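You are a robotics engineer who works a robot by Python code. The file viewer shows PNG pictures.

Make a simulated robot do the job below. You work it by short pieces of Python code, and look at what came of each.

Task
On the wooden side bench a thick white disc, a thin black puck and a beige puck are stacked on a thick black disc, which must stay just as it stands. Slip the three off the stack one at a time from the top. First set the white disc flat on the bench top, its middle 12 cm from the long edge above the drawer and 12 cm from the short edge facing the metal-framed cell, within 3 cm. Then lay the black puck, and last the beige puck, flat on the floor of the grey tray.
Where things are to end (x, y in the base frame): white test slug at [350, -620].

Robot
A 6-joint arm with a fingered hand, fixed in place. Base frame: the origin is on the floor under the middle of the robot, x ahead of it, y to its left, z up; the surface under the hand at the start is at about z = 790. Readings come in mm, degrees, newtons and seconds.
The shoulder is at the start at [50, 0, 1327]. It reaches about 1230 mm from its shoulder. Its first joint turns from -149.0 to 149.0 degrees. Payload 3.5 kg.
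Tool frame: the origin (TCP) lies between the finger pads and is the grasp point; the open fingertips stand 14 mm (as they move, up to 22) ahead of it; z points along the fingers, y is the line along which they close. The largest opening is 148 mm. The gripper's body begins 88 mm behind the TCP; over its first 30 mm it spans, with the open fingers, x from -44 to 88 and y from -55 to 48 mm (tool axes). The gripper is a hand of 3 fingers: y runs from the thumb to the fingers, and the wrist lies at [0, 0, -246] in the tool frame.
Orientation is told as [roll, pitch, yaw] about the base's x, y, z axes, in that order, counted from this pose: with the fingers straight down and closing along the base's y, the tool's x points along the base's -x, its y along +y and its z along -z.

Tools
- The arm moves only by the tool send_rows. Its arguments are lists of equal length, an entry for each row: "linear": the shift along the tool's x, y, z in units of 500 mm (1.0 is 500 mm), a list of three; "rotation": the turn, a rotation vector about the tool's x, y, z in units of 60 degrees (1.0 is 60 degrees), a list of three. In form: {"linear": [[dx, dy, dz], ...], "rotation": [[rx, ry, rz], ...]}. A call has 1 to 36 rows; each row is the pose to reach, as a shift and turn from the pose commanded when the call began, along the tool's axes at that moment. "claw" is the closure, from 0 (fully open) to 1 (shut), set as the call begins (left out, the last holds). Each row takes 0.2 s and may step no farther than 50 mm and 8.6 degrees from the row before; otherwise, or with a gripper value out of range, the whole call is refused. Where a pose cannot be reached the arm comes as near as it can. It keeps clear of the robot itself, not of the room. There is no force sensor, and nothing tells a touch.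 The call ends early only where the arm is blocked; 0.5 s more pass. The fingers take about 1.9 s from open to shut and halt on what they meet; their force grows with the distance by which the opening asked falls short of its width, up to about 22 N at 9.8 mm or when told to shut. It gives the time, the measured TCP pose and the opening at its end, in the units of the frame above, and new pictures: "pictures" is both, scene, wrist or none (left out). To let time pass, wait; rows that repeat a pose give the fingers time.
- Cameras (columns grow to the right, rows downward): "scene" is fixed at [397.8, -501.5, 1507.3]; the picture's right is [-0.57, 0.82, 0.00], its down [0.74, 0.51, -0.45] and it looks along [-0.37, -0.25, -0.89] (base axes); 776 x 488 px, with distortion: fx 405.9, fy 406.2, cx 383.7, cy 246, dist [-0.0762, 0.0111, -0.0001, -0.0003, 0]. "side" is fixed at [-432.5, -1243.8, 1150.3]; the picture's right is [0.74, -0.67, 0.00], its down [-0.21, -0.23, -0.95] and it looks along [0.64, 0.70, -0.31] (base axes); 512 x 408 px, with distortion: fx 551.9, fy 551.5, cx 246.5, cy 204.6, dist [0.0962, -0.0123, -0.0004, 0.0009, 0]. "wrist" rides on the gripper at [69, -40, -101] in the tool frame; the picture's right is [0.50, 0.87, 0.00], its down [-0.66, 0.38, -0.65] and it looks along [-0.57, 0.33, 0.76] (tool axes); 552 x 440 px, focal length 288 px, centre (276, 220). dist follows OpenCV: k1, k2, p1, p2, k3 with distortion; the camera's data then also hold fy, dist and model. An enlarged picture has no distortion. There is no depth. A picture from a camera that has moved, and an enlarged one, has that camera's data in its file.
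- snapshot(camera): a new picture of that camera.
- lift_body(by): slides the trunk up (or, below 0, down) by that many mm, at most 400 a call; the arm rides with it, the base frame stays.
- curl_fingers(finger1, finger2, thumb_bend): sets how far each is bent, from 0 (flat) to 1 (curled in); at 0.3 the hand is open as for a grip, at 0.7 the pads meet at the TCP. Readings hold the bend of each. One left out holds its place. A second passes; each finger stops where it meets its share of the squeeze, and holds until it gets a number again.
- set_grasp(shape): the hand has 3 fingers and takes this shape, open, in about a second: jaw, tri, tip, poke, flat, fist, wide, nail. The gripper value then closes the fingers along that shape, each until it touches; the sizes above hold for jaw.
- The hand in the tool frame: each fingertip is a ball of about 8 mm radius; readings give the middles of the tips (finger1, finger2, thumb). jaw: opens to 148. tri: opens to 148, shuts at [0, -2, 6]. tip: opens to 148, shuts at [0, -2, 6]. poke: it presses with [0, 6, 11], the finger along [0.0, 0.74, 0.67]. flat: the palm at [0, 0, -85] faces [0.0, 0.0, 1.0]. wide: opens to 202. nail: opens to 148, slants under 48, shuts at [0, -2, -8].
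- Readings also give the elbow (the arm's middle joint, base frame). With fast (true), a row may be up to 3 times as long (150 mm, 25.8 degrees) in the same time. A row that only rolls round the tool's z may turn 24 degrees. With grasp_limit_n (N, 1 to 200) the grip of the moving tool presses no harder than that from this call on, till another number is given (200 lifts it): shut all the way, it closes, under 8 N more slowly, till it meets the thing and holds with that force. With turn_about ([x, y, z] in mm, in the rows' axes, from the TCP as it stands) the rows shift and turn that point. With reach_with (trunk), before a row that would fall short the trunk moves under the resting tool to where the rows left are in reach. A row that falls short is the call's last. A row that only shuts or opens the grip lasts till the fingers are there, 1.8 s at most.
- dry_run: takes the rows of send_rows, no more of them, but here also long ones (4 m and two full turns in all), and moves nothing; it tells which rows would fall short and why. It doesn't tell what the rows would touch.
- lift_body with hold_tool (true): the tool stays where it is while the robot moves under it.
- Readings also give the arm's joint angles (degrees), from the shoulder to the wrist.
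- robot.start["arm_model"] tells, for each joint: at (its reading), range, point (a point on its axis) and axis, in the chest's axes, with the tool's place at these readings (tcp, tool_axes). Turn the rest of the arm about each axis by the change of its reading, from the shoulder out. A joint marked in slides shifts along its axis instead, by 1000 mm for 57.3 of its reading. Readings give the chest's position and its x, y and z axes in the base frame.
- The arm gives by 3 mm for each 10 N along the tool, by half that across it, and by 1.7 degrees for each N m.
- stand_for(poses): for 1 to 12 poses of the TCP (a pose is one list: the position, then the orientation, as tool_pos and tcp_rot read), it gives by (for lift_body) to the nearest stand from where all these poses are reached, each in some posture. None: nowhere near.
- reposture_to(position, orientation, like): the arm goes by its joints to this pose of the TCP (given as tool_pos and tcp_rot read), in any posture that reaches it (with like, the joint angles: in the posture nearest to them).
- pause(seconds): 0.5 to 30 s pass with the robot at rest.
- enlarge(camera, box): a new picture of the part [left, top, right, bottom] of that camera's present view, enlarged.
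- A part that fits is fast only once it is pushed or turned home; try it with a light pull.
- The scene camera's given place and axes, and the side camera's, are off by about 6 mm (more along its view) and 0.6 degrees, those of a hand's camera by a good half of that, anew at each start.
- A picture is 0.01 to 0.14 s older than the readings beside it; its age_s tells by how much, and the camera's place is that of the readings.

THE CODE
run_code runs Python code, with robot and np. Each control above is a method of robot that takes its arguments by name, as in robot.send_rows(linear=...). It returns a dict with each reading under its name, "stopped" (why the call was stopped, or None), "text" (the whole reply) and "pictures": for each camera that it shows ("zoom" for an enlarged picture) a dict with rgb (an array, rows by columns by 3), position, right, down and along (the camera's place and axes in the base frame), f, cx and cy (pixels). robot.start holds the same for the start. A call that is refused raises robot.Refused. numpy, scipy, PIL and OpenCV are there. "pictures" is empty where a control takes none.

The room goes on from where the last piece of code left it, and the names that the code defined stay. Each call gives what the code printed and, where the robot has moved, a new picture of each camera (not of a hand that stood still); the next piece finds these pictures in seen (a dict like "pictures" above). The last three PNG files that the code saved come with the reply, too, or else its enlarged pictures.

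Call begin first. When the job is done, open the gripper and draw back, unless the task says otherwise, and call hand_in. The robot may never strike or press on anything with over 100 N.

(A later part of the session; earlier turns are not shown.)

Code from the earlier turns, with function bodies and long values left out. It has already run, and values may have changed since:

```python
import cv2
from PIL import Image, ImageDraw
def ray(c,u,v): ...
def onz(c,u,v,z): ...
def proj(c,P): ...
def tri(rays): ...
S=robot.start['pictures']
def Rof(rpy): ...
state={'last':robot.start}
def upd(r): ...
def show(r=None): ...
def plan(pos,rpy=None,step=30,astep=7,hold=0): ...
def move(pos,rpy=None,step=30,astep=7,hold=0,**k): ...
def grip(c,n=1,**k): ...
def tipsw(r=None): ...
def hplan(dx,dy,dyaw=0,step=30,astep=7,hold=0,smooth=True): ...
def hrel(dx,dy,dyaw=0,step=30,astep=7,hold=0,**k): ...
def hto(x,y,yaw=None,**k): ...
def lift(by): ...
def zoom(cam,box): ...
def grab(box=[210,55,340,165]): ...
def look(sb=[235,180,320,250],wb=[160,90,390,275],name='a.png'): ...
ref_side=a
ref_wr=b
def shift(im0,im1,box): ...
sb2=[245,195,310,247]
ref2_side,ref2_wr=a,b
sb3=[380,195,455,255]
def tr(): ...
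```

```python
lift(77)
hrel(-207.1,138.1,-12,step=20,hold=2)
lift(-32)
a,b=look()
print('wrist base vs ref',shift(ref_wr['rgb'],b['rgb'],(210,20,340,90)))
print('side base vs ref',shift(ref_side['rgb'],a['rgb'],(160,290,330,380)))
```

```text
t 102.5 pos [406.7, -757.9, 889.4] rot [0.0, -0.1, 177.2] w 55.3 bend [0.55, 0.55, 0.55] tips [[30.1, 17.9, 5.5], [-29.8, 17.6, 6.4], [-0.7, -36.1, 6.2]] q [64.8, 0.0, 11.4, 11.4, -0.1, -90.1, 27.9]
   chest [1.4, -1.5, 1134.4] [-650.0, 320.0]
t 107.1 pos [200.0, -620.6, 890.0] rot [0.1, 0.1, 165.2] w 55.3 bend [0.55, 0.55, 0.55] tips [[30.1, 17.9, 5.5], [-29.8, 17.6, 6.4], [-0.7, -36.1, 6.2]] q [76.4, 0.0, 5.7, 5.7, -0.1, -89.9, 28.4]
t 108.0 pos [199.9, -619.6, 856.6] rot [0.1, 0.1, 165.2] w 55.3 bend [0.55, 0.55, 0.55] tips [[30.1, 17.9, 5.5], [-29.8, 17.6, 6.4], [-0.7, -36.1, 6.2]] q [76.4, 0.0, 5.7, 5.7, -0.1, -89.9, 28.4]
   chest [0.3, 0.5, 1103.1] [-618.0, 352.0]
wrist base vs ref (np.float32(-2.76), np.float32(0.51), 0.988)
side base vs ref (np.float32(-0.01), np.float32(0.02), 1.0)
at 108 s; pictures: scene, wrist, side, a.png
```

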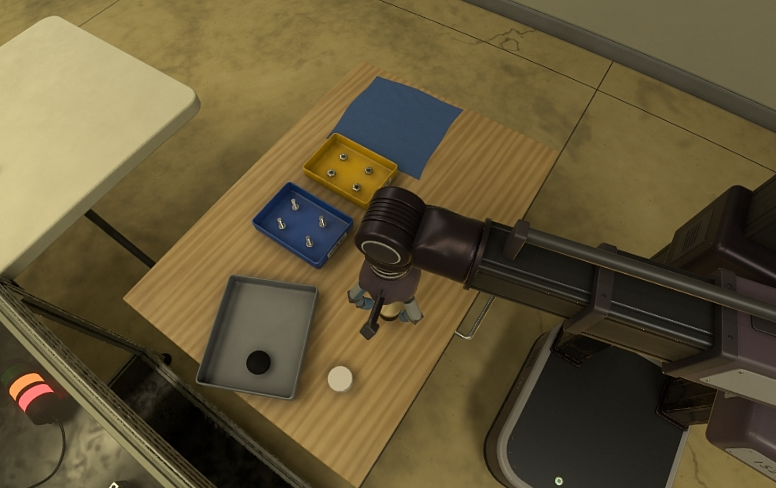

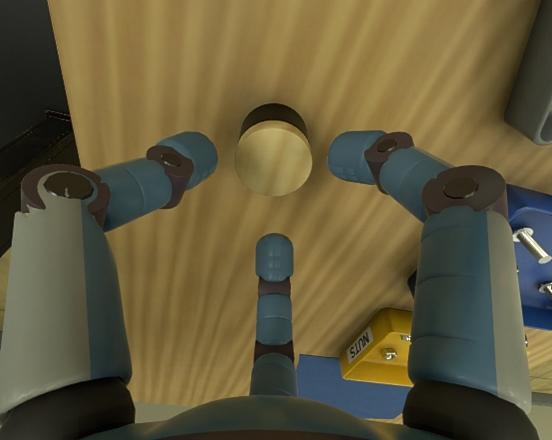

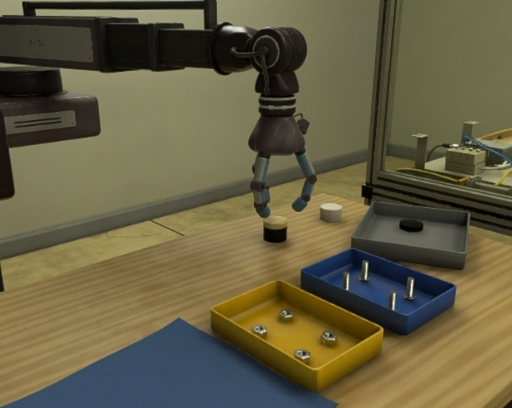

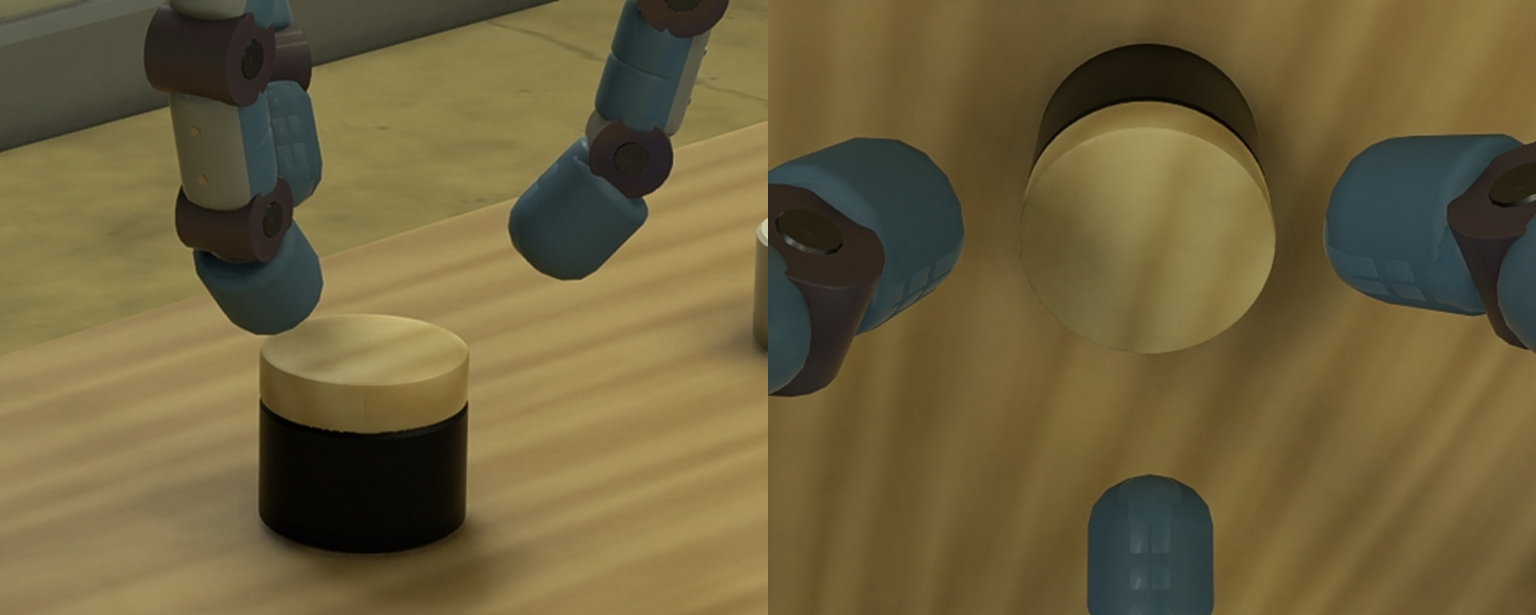

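```python
hrel(-0.13,0.45,0,hold=1)
lift(-28.8)
grip(0.69,n=4)
a,b=look(sb=sb2)
```

```text
t 108.4 pos [199.5, -620.9, 856.5] rot [0.1, 0.1, 165.2] w 55.3 bend [0.55, 0.55, 0.55] tips [[30.1, 17.9, 5.5], [-29.8, 17.6, 6.4], [-0.7, -36.1, 6.2]] q [76.4, 0.0, 5.7, 5.7, -0.1, -89.9, 28.4]
t 109.5 pos [200.0, -620.2, 827.9] rot [0.1, 0.1, 165.2] w 55.3 bend [0.55, 0.55, 0.55] tips [[30.1, 17.9, 5.5], [-29.8, 17.6, 6.4], [-0.7, -36.1, 6.2]] q [76.3, 0.0, 5.6, 5.6, 0.0, -89.9, 28.5]
   chest [-0.8, -0.8, 1074.5] [-589.0, 381.0]
t 110.8 pos [199.8, -620.3, 828.0] rot [0.1, 0.1, 165.2] w 45.7 bend [0.58, 0.58, 0.58] tips [[27.3, 16.1, 6.4], [-27.3, 14.8, 5.3], [1.0, -30.9, 6.2]] q [76.3, 0.0, 5.6, 5.6, -0.1, -89.9, 28.5]
at 111 s; pictures: scene, wrist, side, a.png
```

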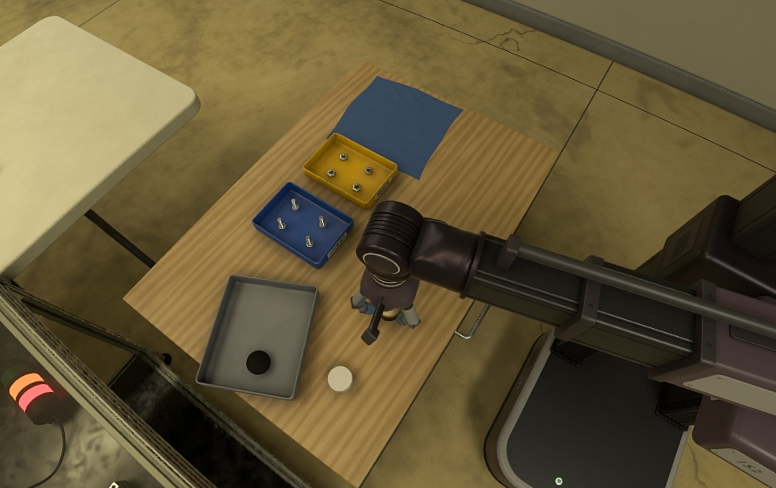

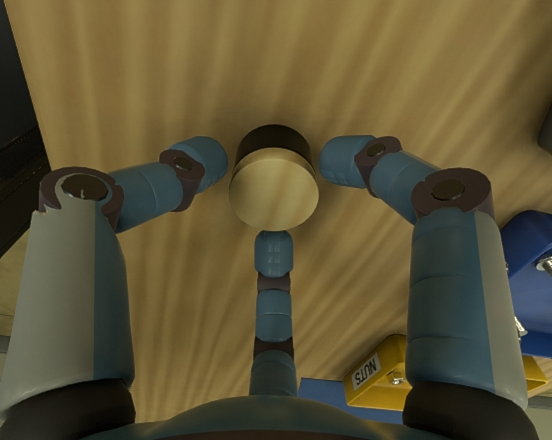

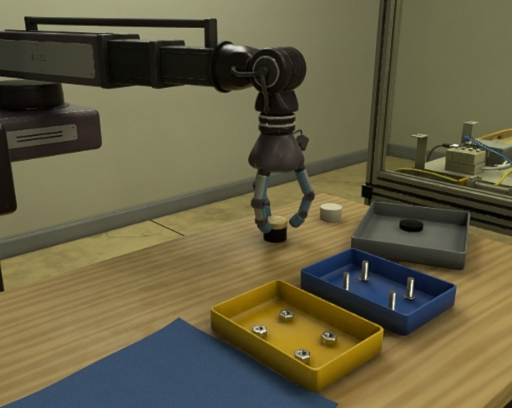

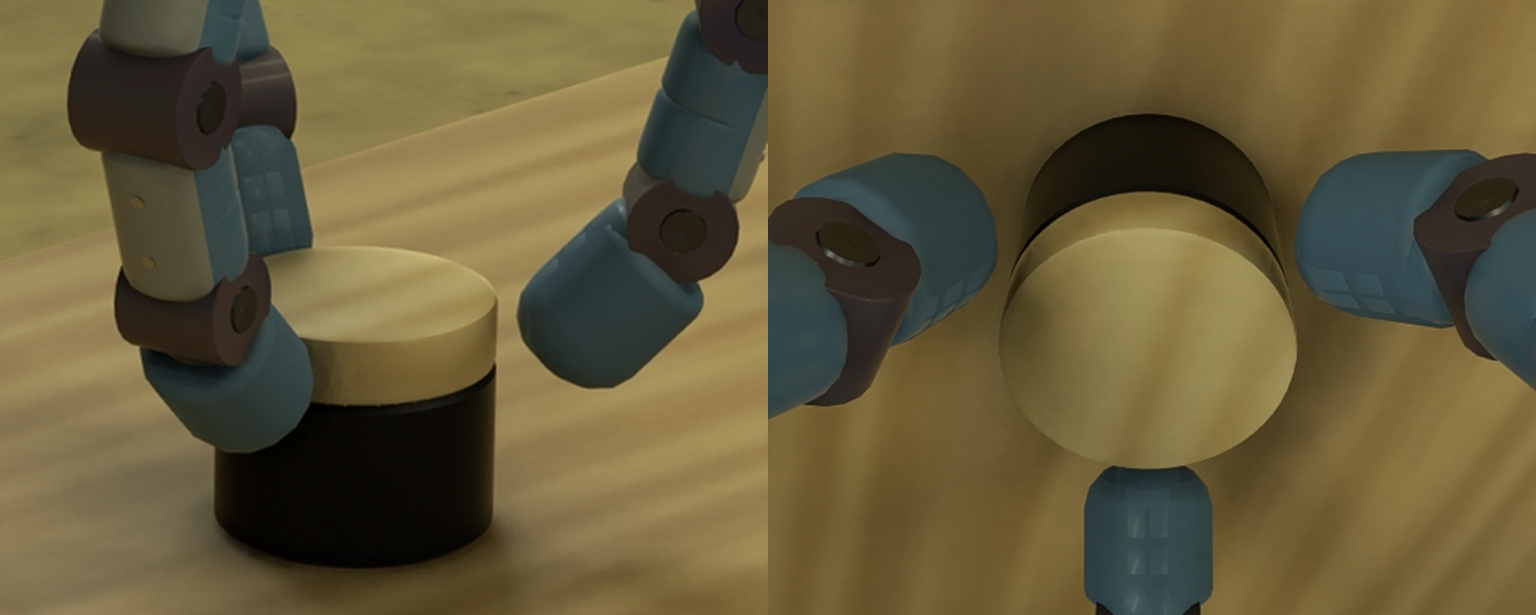

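```python
lift(-0.7)
grip(1.0,n=3,grasp_limit_n=5)
r=upd(robot.pause(seconds=0.7));show(r)
a,b=look(sb=sb2)
print('side base vs ref',shift(ref2_side['rgb'],a['rgb'],(135,310,345,390)))
```

```text
t 111.5 pos [200.3, -619.5, 827.7] rot [0.1, 0.1, 165.2] w 45.7 bend [0.58, 0.58, 0.58] tips [[27.3, 16.1, 6.4], [-27.3, 14.8, 5.3], [1.0, -30.9, 6.2]] q [76.4, 0.0, 5.7, 5.7, -0.1, -89.9, 28.5]
   chest [-0.4, 0.2, 1072.9] [-588.0, 382.0]
t 112.6 pos [200.3, -619.5, 827.8] rot [0.1, 0.1, 165.2] w 37.0 bend [0.61, 0.6, 0.6] tips [[21.7, 12.9, 5.6], [-23.8, 15.2, 6.2], [-0.2, -26.2, 5.8]] q [76.4, 0.0, 5.7, 5.7, -0.1, -89.9, 28.5]
t 113.3 pos [200.3, -619.5, 827.8] rot [0.1, 0.1, 165.2] w 37.1 bend [0.61, 0.6, 0.6] tips [[21.7, 12.9, 5.6], [-23.8, 15.2, 6.2], [-0.2, -26.2, 5.8]] q [76.4, 0.0, 5.7, 5.7, -0.1, -89.9, 28.5]
side base vs ref (np.float32(0.0), np.float32(-0.01), 0.999)
at 113 s; pictures: scene, wrist, side, a.png
```

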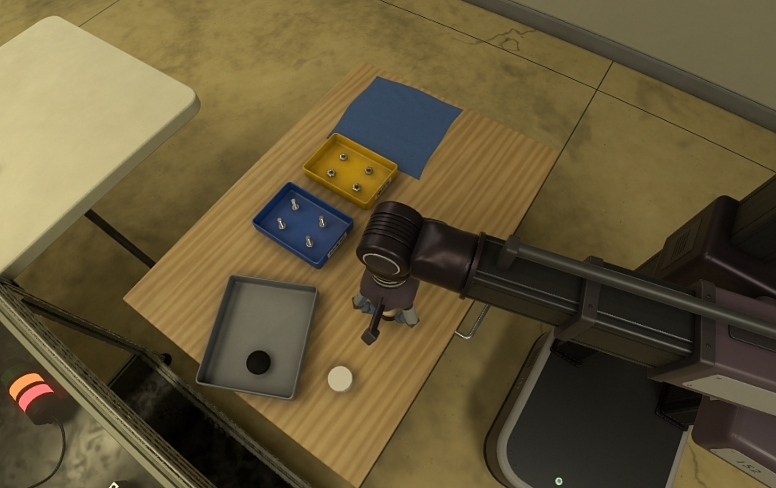

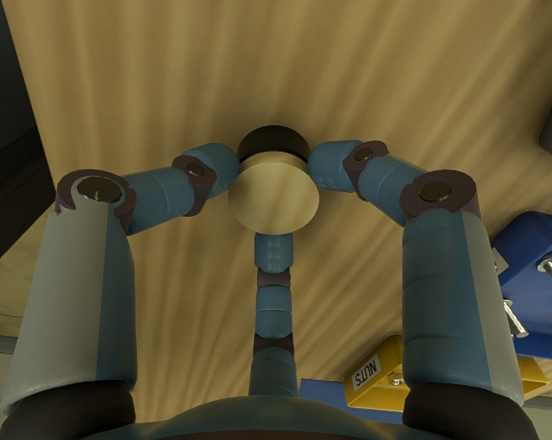

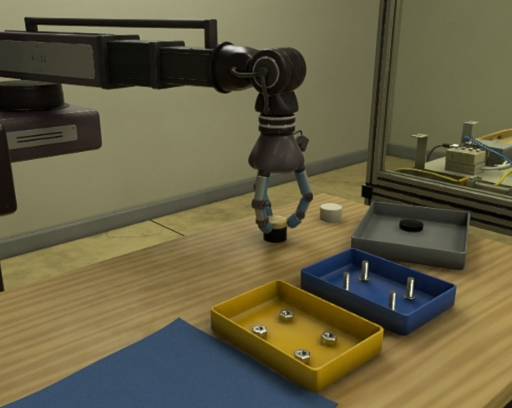

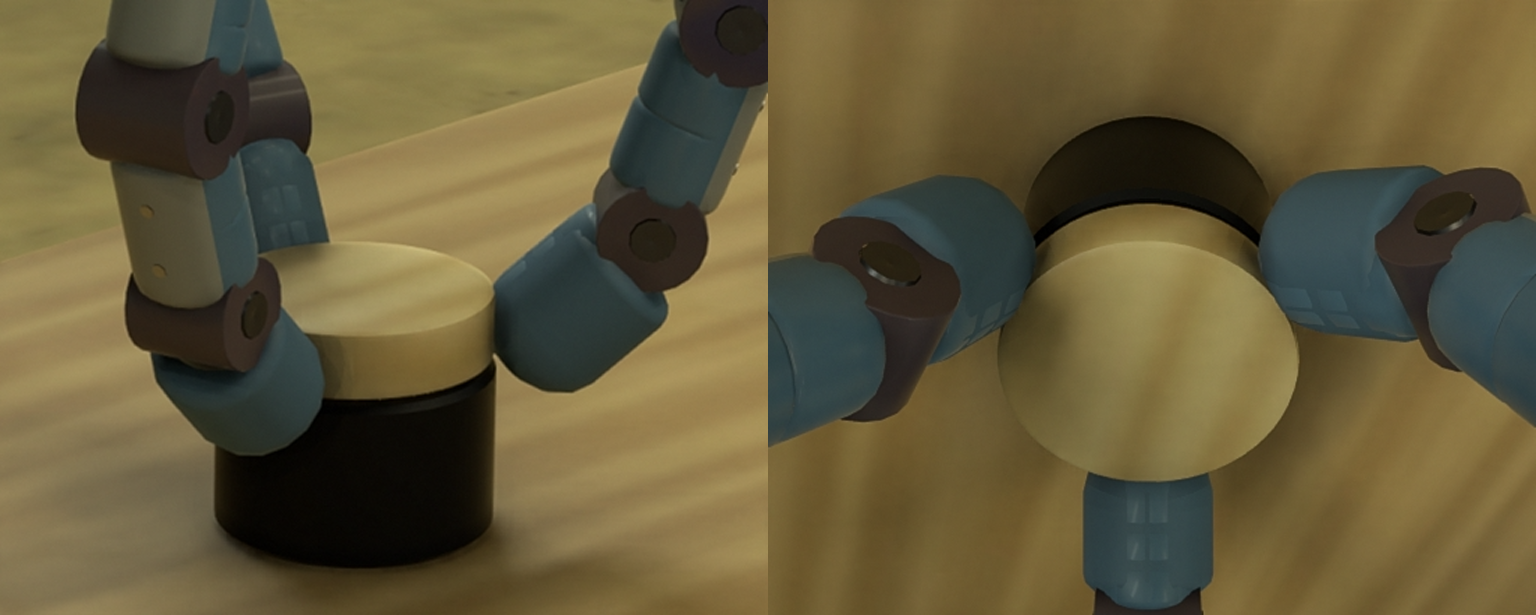

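```python
lift(6)
a,b=look(sb=sb2)
print('side base vs ref',shift(ref2_side['rgb'],a['rgb'],(135,310,345,390)))
```

```text
t 114.0 pos [200.1, -620.2, 833.7] rot [0.1, 0.1, 165.2] w 37.7 bend [0.61, 0.59, 0.6] tips [[22.4, 14.0, 6.1], [-23.8, 15.2, 6.2], [0.2, -24.9, 6.4]] q [76.4, 0.0, 5.7, 5.7, -0.1, -89.9, 28.4]
   chest [0.0, 0.5, 1078.8] [-594.0, 376.0]
side base vs ref (np.float32(0.04), np.float32(0.05), 0.999)
at 114 s; pictures: scene, wrist, side, a.png
```

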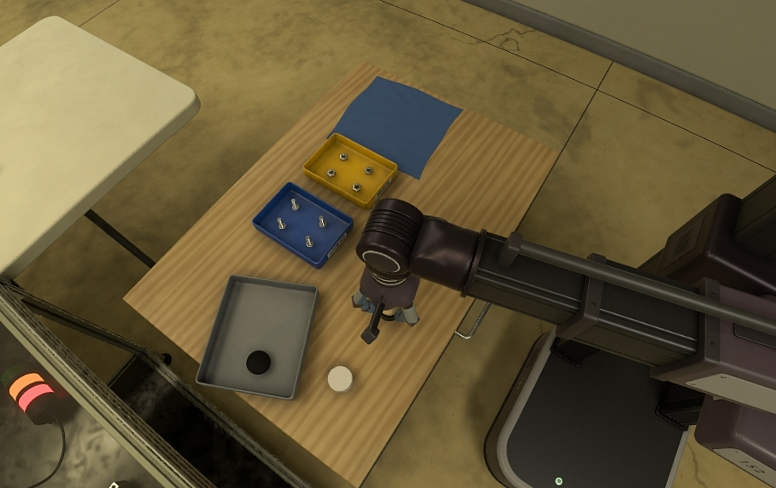

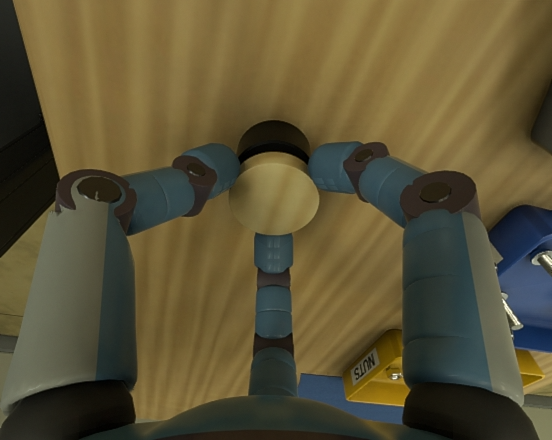

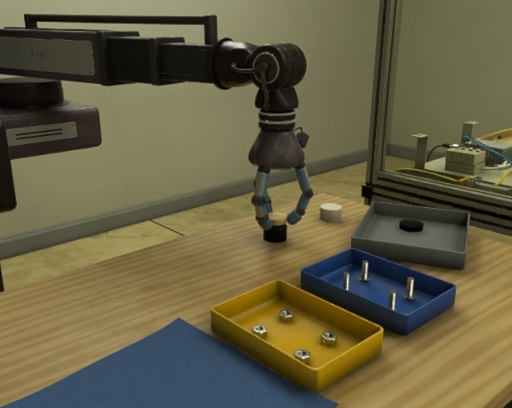

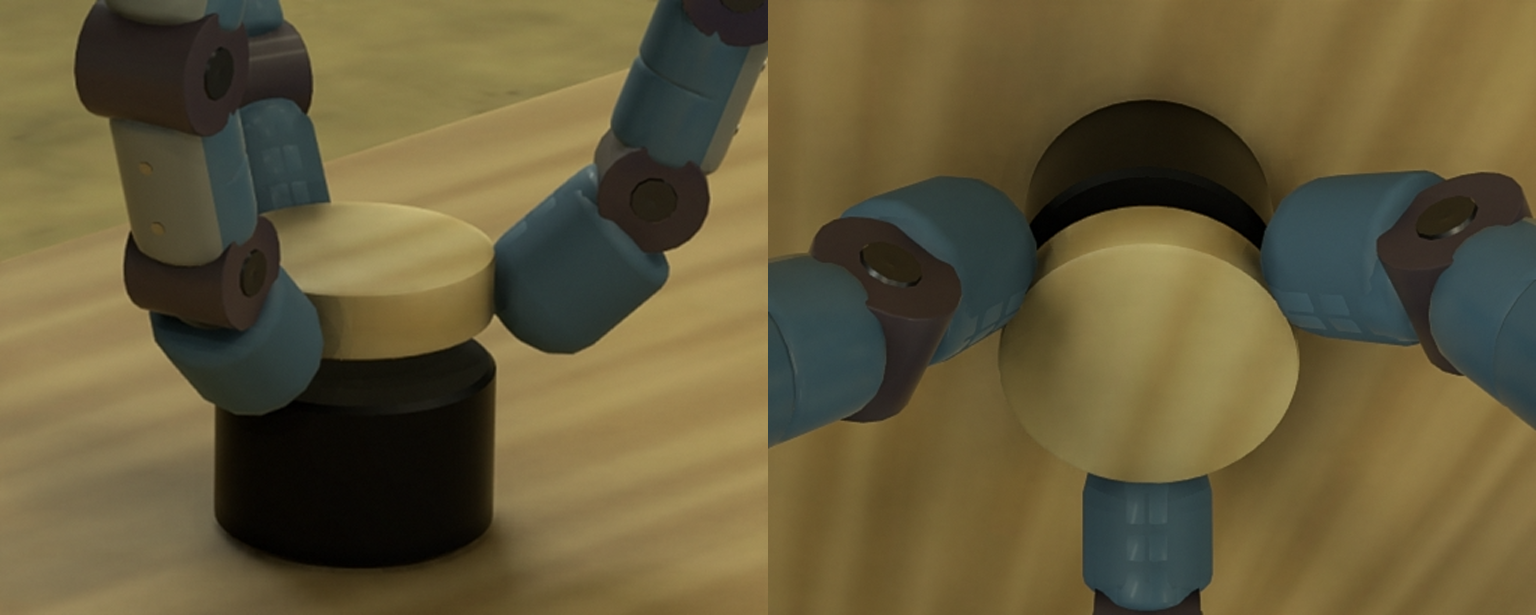

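```python
lift(55.6)
hrel(154,-165,12,step=15,hold=2)
lift(-40)
a,b=look(sb=[345,170,480,275],wb=[0,0,552,440])
```

```text
t 115.1 pos [199.9, -619.9, 888.7] rot [0.1, 0.1, 165.2] w 37.7 bend [0.61, 0.59, 0.6] tips [[22.4, 14.0, 6.1], [-23.8, 15.2, 6.2], [0.2, -24.9, 6.4]] q [76.4, 0.0, 5.7, 5.7, -0.1, -89.9, 28.4]
   chest [0.3, -1.0, 1135.2] [-650.0, 320.0]
t 120.4 pos [355.3, -785.1, 888.8] rot [0.3, -0.1, 176.9] w 37.3 bend [0.6, 0.59, 0.6] tips [[21.9, 12.6, 5.6], [-23.8, 15.2, 6.2], [0.2, -24.9, 6.4]] q [68.7, 0.0, 11.5, 11.5, -0.2, -89.8, 24.4]
t 121.4 pos [354.9, -785.4, 848.1] rot [0.3, 0.0, 176.9] w 37.3 bend [0.6, 0.59, 0.6] tips [[21.9, 12.6, 5.6], [-23.8, 15.2, 6.2], [0.2, -24.9, 6.4]] q [68.8, 0.0, 11.5, 11.5, -0.1, -89.8, 24.4]
   chest [1.4, -0.5, 1093.5] [-610.0, 360.0]
at 121 s; pictures: scene, wrist, side, a.png
```

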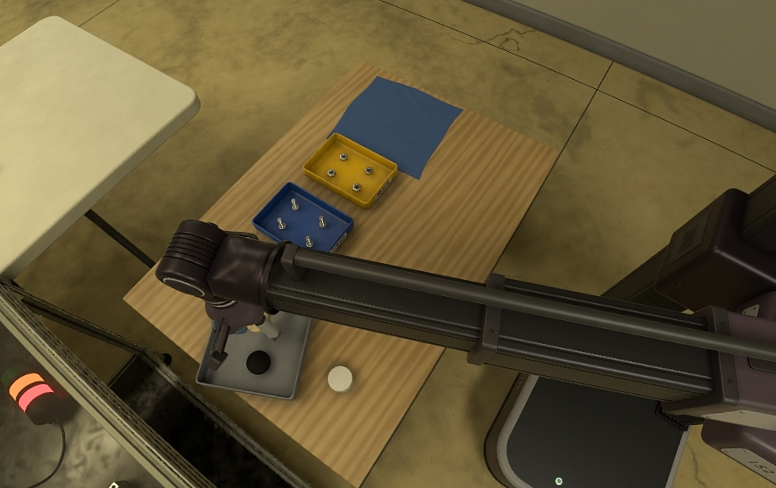

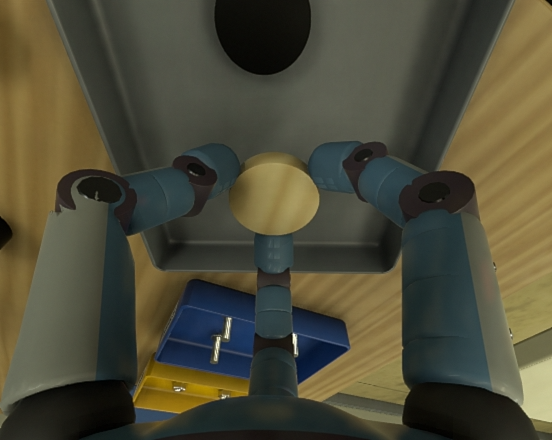

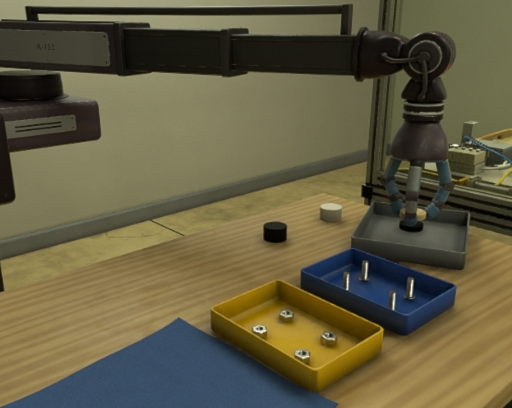

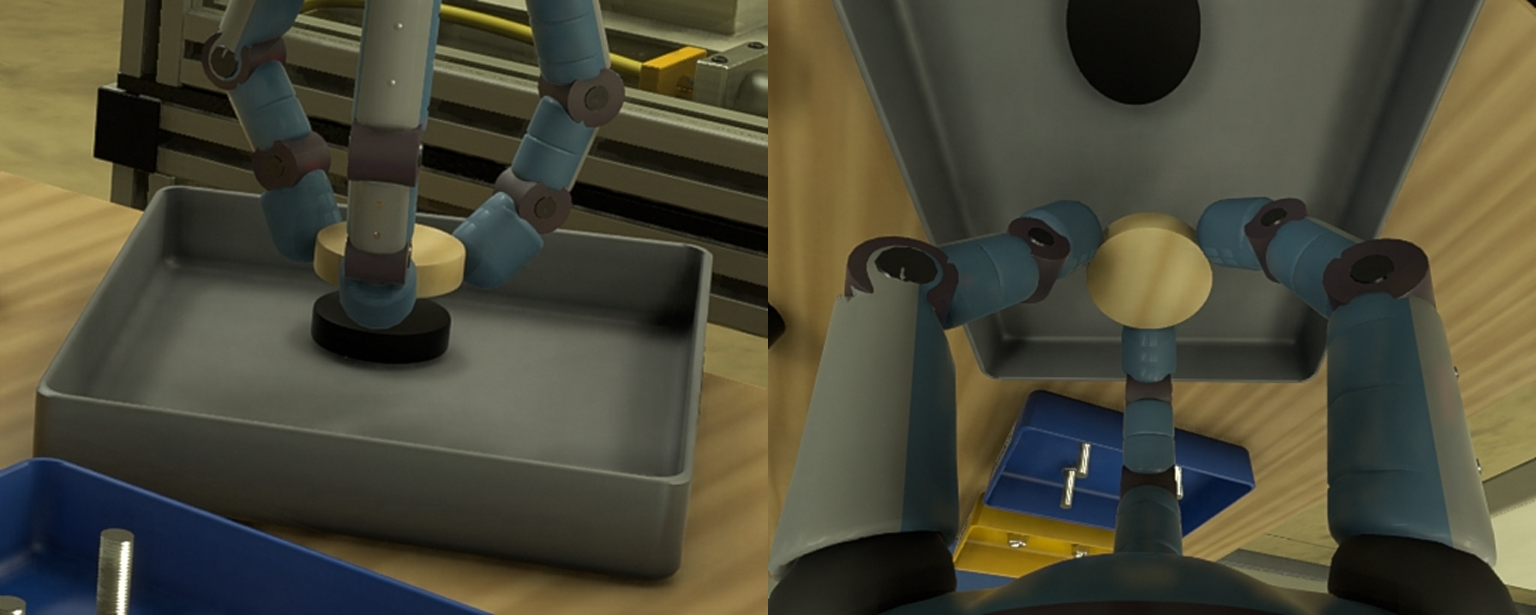

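```python
w=seen['wrist'];p=np.array(state['last']['tool_pos'])
q=onz(w,275,269,820);print('rim dist',np.linalg.norm((q-p)[:2]))
q2=onz(w,264,74,803);print('black edge dist',np.linalg.norm((q2-p)[:2]))
assert np.linalg.norm((q-p)[:2])>64
lift(-33)
lift(-6.2)
sb4=[378,205,453,265]
a,b=look(sb=sb4)
```

```text
rim dist 79.96327828557965
black edge dist 42.358968193412956
t 122.3 pos [354.7, -785.4, 815.6] rot [0.3, -0.1, 176.9] w 37.3 bend [0.6, 0.59, 0.6] tips [[21.9, 12.6, 5.6], [-23.8, 15.2, 6.2], [0.2, -24.9, 6.4]] q [68.7, 0.0, 11.5, 11.5, -0.2, -89.8, 24.4]
   chest [0.0, -0.1, 1061.3] [-577.0, 393.0]
t 123.0 pos [354.3, -786.4, 810.3] rot [0.3, -0.1, 176.9] w 37.3 bend [0.6, 0.59, 0.6] tips [[21.9, 12.6, 5.6], [-23.8, 15.2, 6.2], [0.2, -24.9, 6.4]] q [68.7, 0.0, 11.5, 11.5, -0.2, -89.8, 24.4]
   chest [0.2, 0.7, 1055.1] [-570.0, 400.0]
at 123 s; pictures: scene, wrist, side, a.png
```

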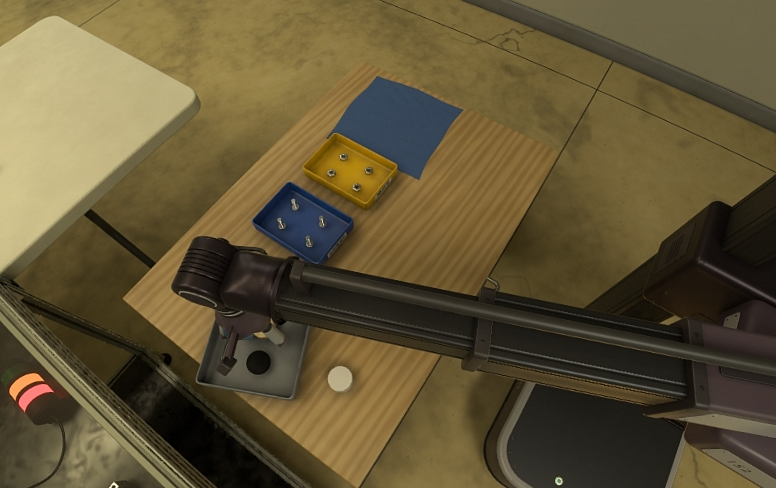

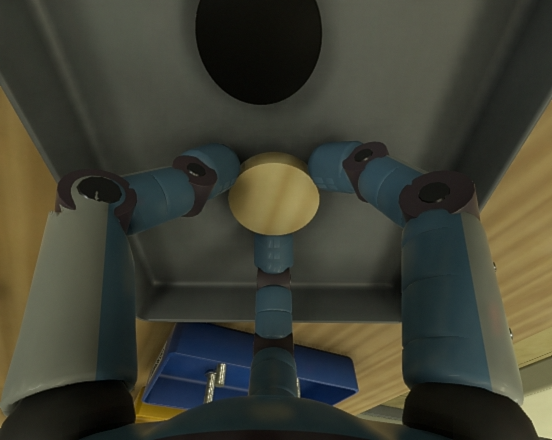

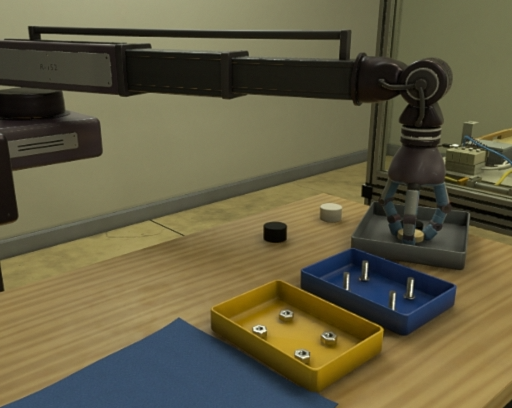

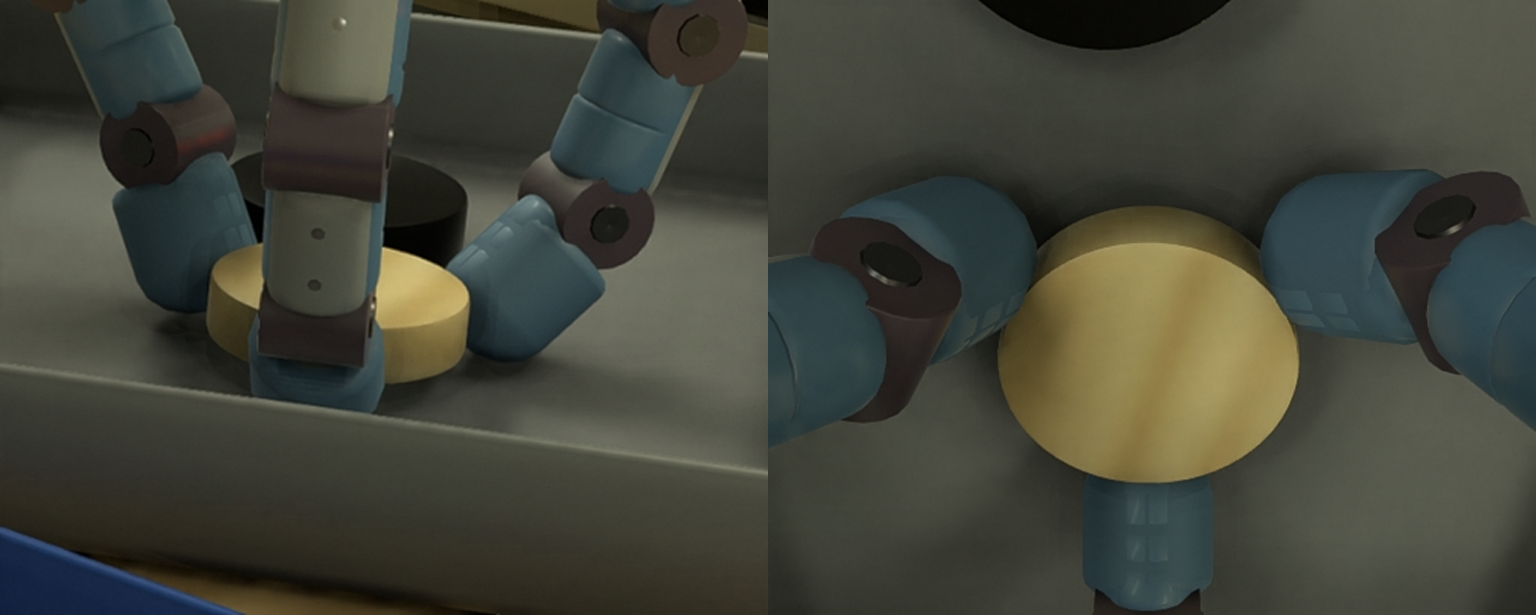

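```python
lift(-0.5)
grip(0.72,n=3)
grip(0.67,n=3)
look(sb=sb4,name='b.png')
lift(4)
grip(0.63,n=3)
a,b=look(sb=sb4)
```

```text
t 123.6 pos [355.5, -786.4, 809.4] rot [0.3, 0.0, 176.9] w 37.4 bend [0.61, 0.59, 0.6] tips [[21.9, 12.6, 5.6], [-23.8, 15.2, 6.2], [0.2, -24.9, 6.4]] q [68.7, 0.0, 11.5, 11.5, -0.2, -89.8, 24.4]
   chest [0.3, -0.2, 1053.8] [-570.0, 400.0]
t 124.5 pos [355.3, -786.2, 809.4] rot [0.3, -0.1, 176.9] w 41.1 bend [0.6, 0.58, 0.59] tips [[22.7, 14.5, 6.1], [-26.6, 14.0, 5.1], [-0.1, -27.7, 6.1]] q [68.7, 0.0, 11.5, 11.5, -0.2, -89.8, 24.4]
t 126.1 pos [355.2, -786.2, 809.4] rot [0.3, -0.1, 176.9] w 47.9 bend [0.58, 0.58, 0.57] tips [[26.5, 14.8, 6.5], [-26.4, 15.5, 5.6], [-0.2, -31.9, 6.4]] q [68.7, 0.0, 11.5, 11.5, -0.2, -89.8, 24.4]
t 126.8 pos [355.5, -785.6, 812.5] rot [0.3, -0.1, 176.9] w 49.7 bend [0.57, 0.57, 0.56] tips [[28.1, 16.1, 6.4], [-26.4, 15.5, 5.6], [0.0, -32.8, 6.2]] q [68.7, 0.0, 11.5, 11.5, -0.2, -89.8, 24.4]
   chest [-0.0, 0.3, 1060.0] [-574.0, 396.0]
t 127.7 pos [355.5, -785.6, 812.4] rot [0.3, -0.1, 176.9] w 55.3 bend [0.55, 0.55, 0.55] tips [[29.7, 16.9, 5.9], [-30.6, 18.8, 5.6], [-0.1, -35.4, 5.6]] q [68.7, 0.0, 11.5, 11.5, -0.2, -89.8, 24.4]
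at 128 s; pictures: scene, wrist, side, b.png, a.png
```

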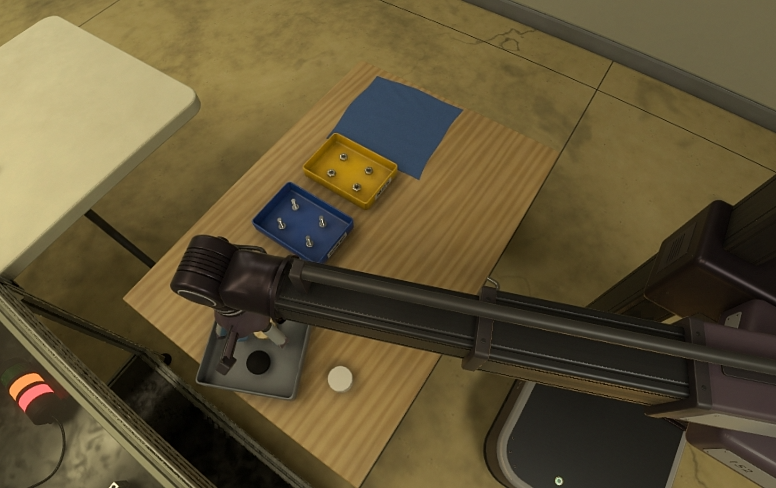

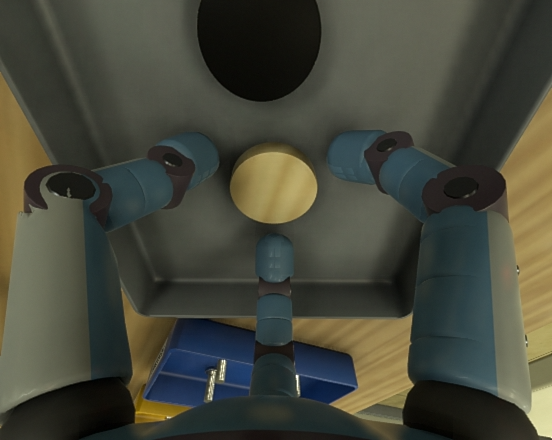

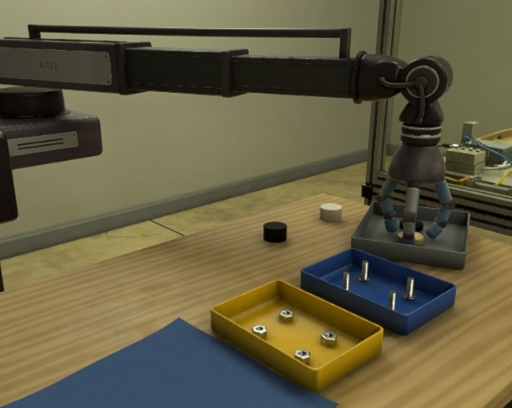

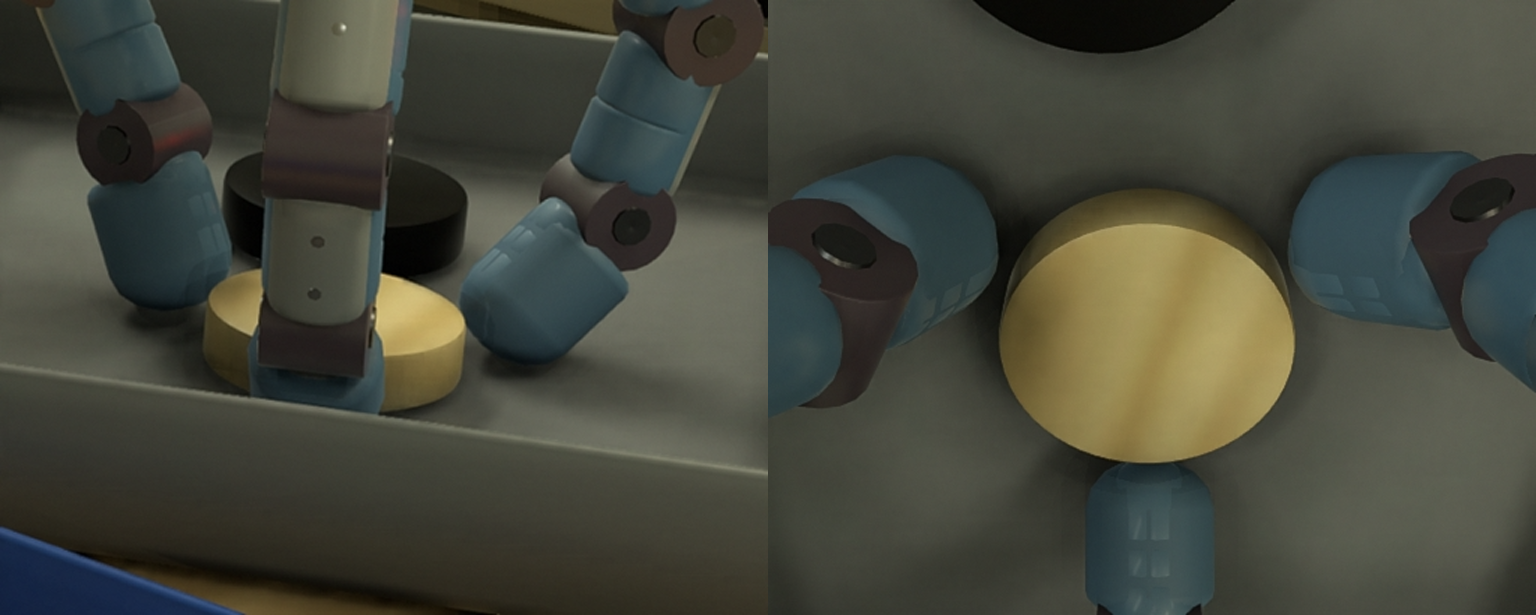

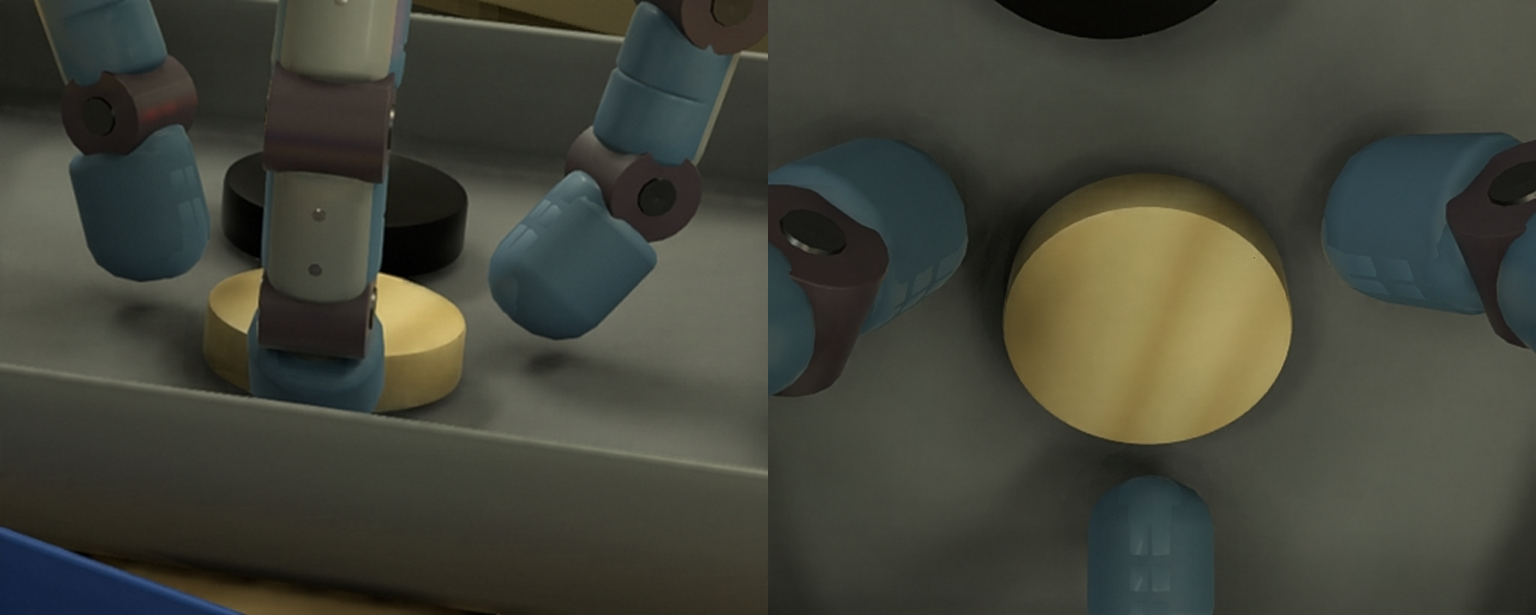

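```python
lift(190)
hto(0,-610,165,step=25)
grip(0.0,n=2,grasp_limit_n=200)
r=upd(robot.pause(seconds=2))
zs=zoom('side',[255,185,480,275]);zc=zoom('scene',[180,255,430,415])
z=zoom('side',sb2);print('base disc shift px',shift(ref2_side['rgb'],z['rgb'],(135,310,345,390)))
sc=robot.snapshot(camera='scene')['pictures']['scene']
print('white',onz(sc,340.3,378.5,815))
for nm,bx in dict(blue=(255,185,352,265),yellow=(303,135,398,207),trayrim=(225,270,322,295)).items():
    print(nm,shift(S['scene']['rgb'],sc['rgb'],bx))
Image.fromarray(np.hstack([cv2.resize(zs['rgb'],(768,615)),cv2.resize(zc['rgb'],(980,615))])).save('a.png')
```

```text
t 130.3 pos [355.6, -786.1, 1003.5] rot [0.3, -0.1, 176.9] w 55.3 bend [0.55, 0.55, 0.55] tips [[29.7, 16.9, 5.9], [-30.6, 18.8, 5.6], [-0.1, -35.4, 5.6]] q [68.7, 0.0, 11.5, 11.5, -0.2, -89.8, 24.4]
   chest [-0.1, 0.4, 1250.0] [-764.0, 206.0]
t 135.3 pos [-0.9, -611.4, 1003.1] rot [0.0, 0.1, 165.1] w 55.3 bend [0.55, 0.55, 0.55] tips [[29.7, 16.9, 5.9], [-30.6, 18.8, 5.6], [-0.1, -35.4, 5.6]] q [94.8, 0.0, 5.0, 5.0, 0.1, -90.0, 10.1]
t 137.0 pos [-0.9, -611.5, 1003.0] rot [-0.1, 0.1, 165.1] w 148.0 bend [0.3, 0.3, 0.3] tips [[70.7, 41.5, 5.2], [-70.6, 40.8, 5.8], [0.1, -83.8, 6.0]] q [94.8, 0.0, 5.0, 5.0, 0.1, -90.0, 10.1]
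base disc shift px (np.float32(0.06), np.float32(-0.02), 0.994)
white [ 354.17308693 -618.78275161  815.        ]
blue (np.float32(-0.0), np.float32(0.0), 0.999)
yellow (np.float32(-0.0), np.float32(0.01), 0.997)
trayrim (np.float32(-0.02), np.float32(-0.02), 0.998)
at 139 s; pictures: scene, wrist, side, a.png
```

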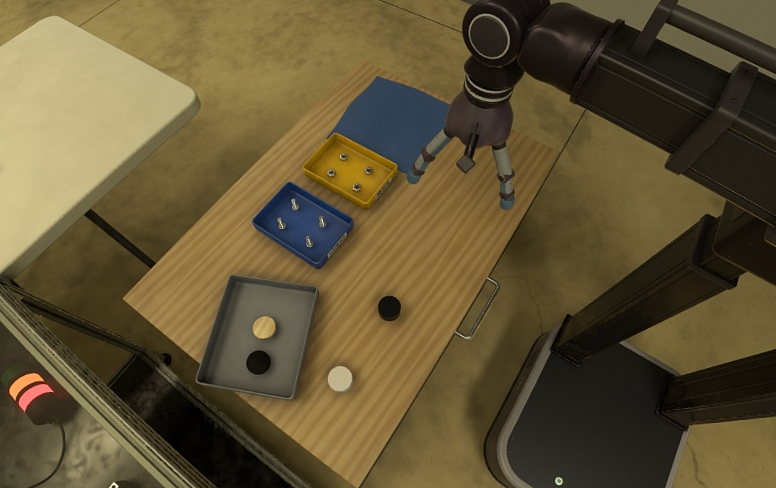

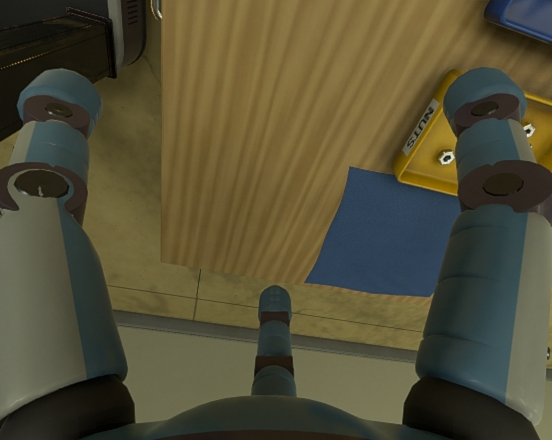

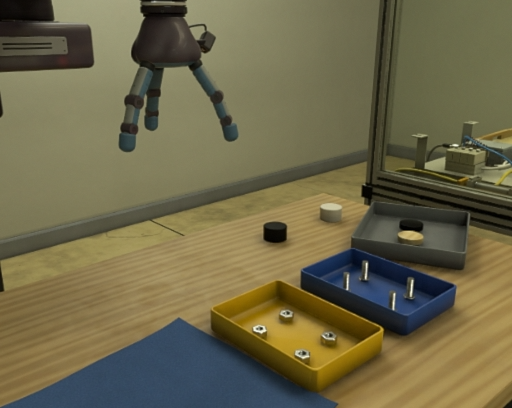

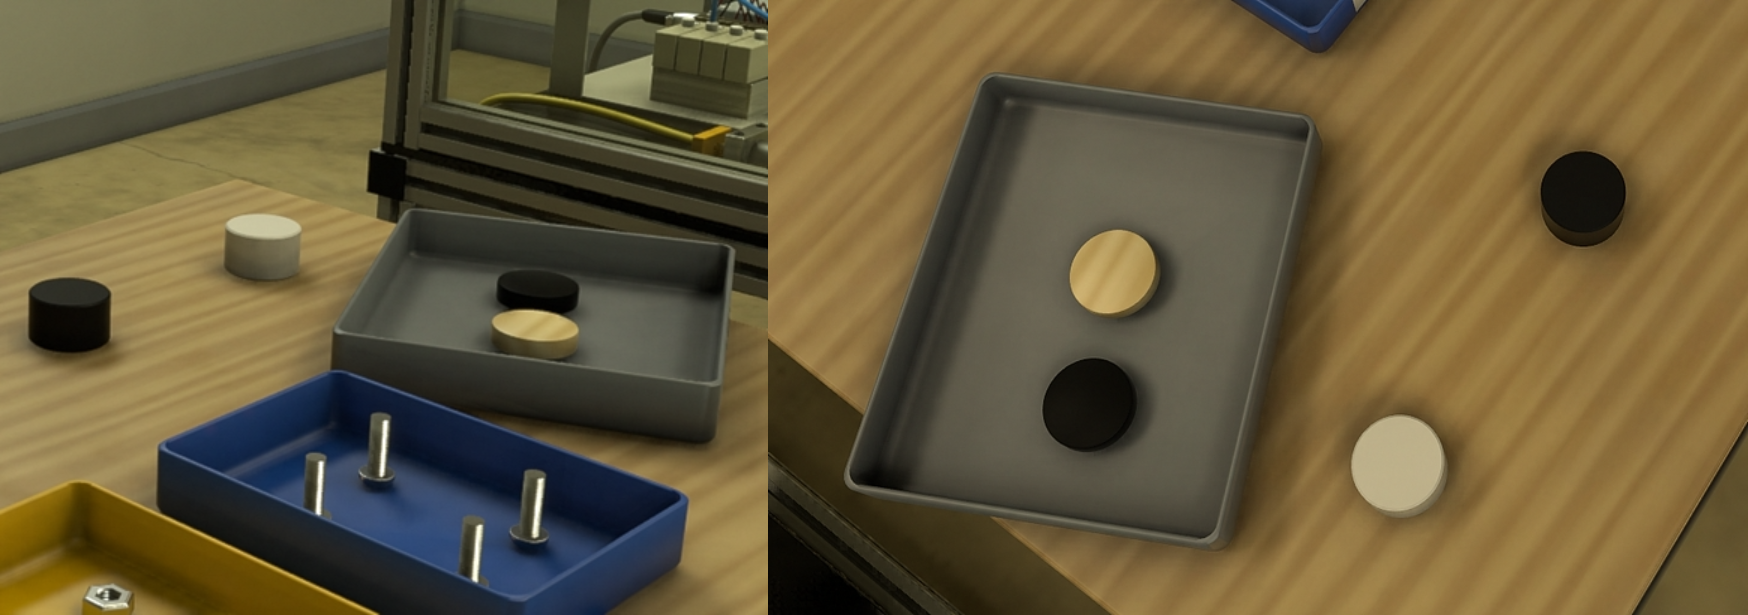

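Request:
hand_in()

```text
Handed in.
```

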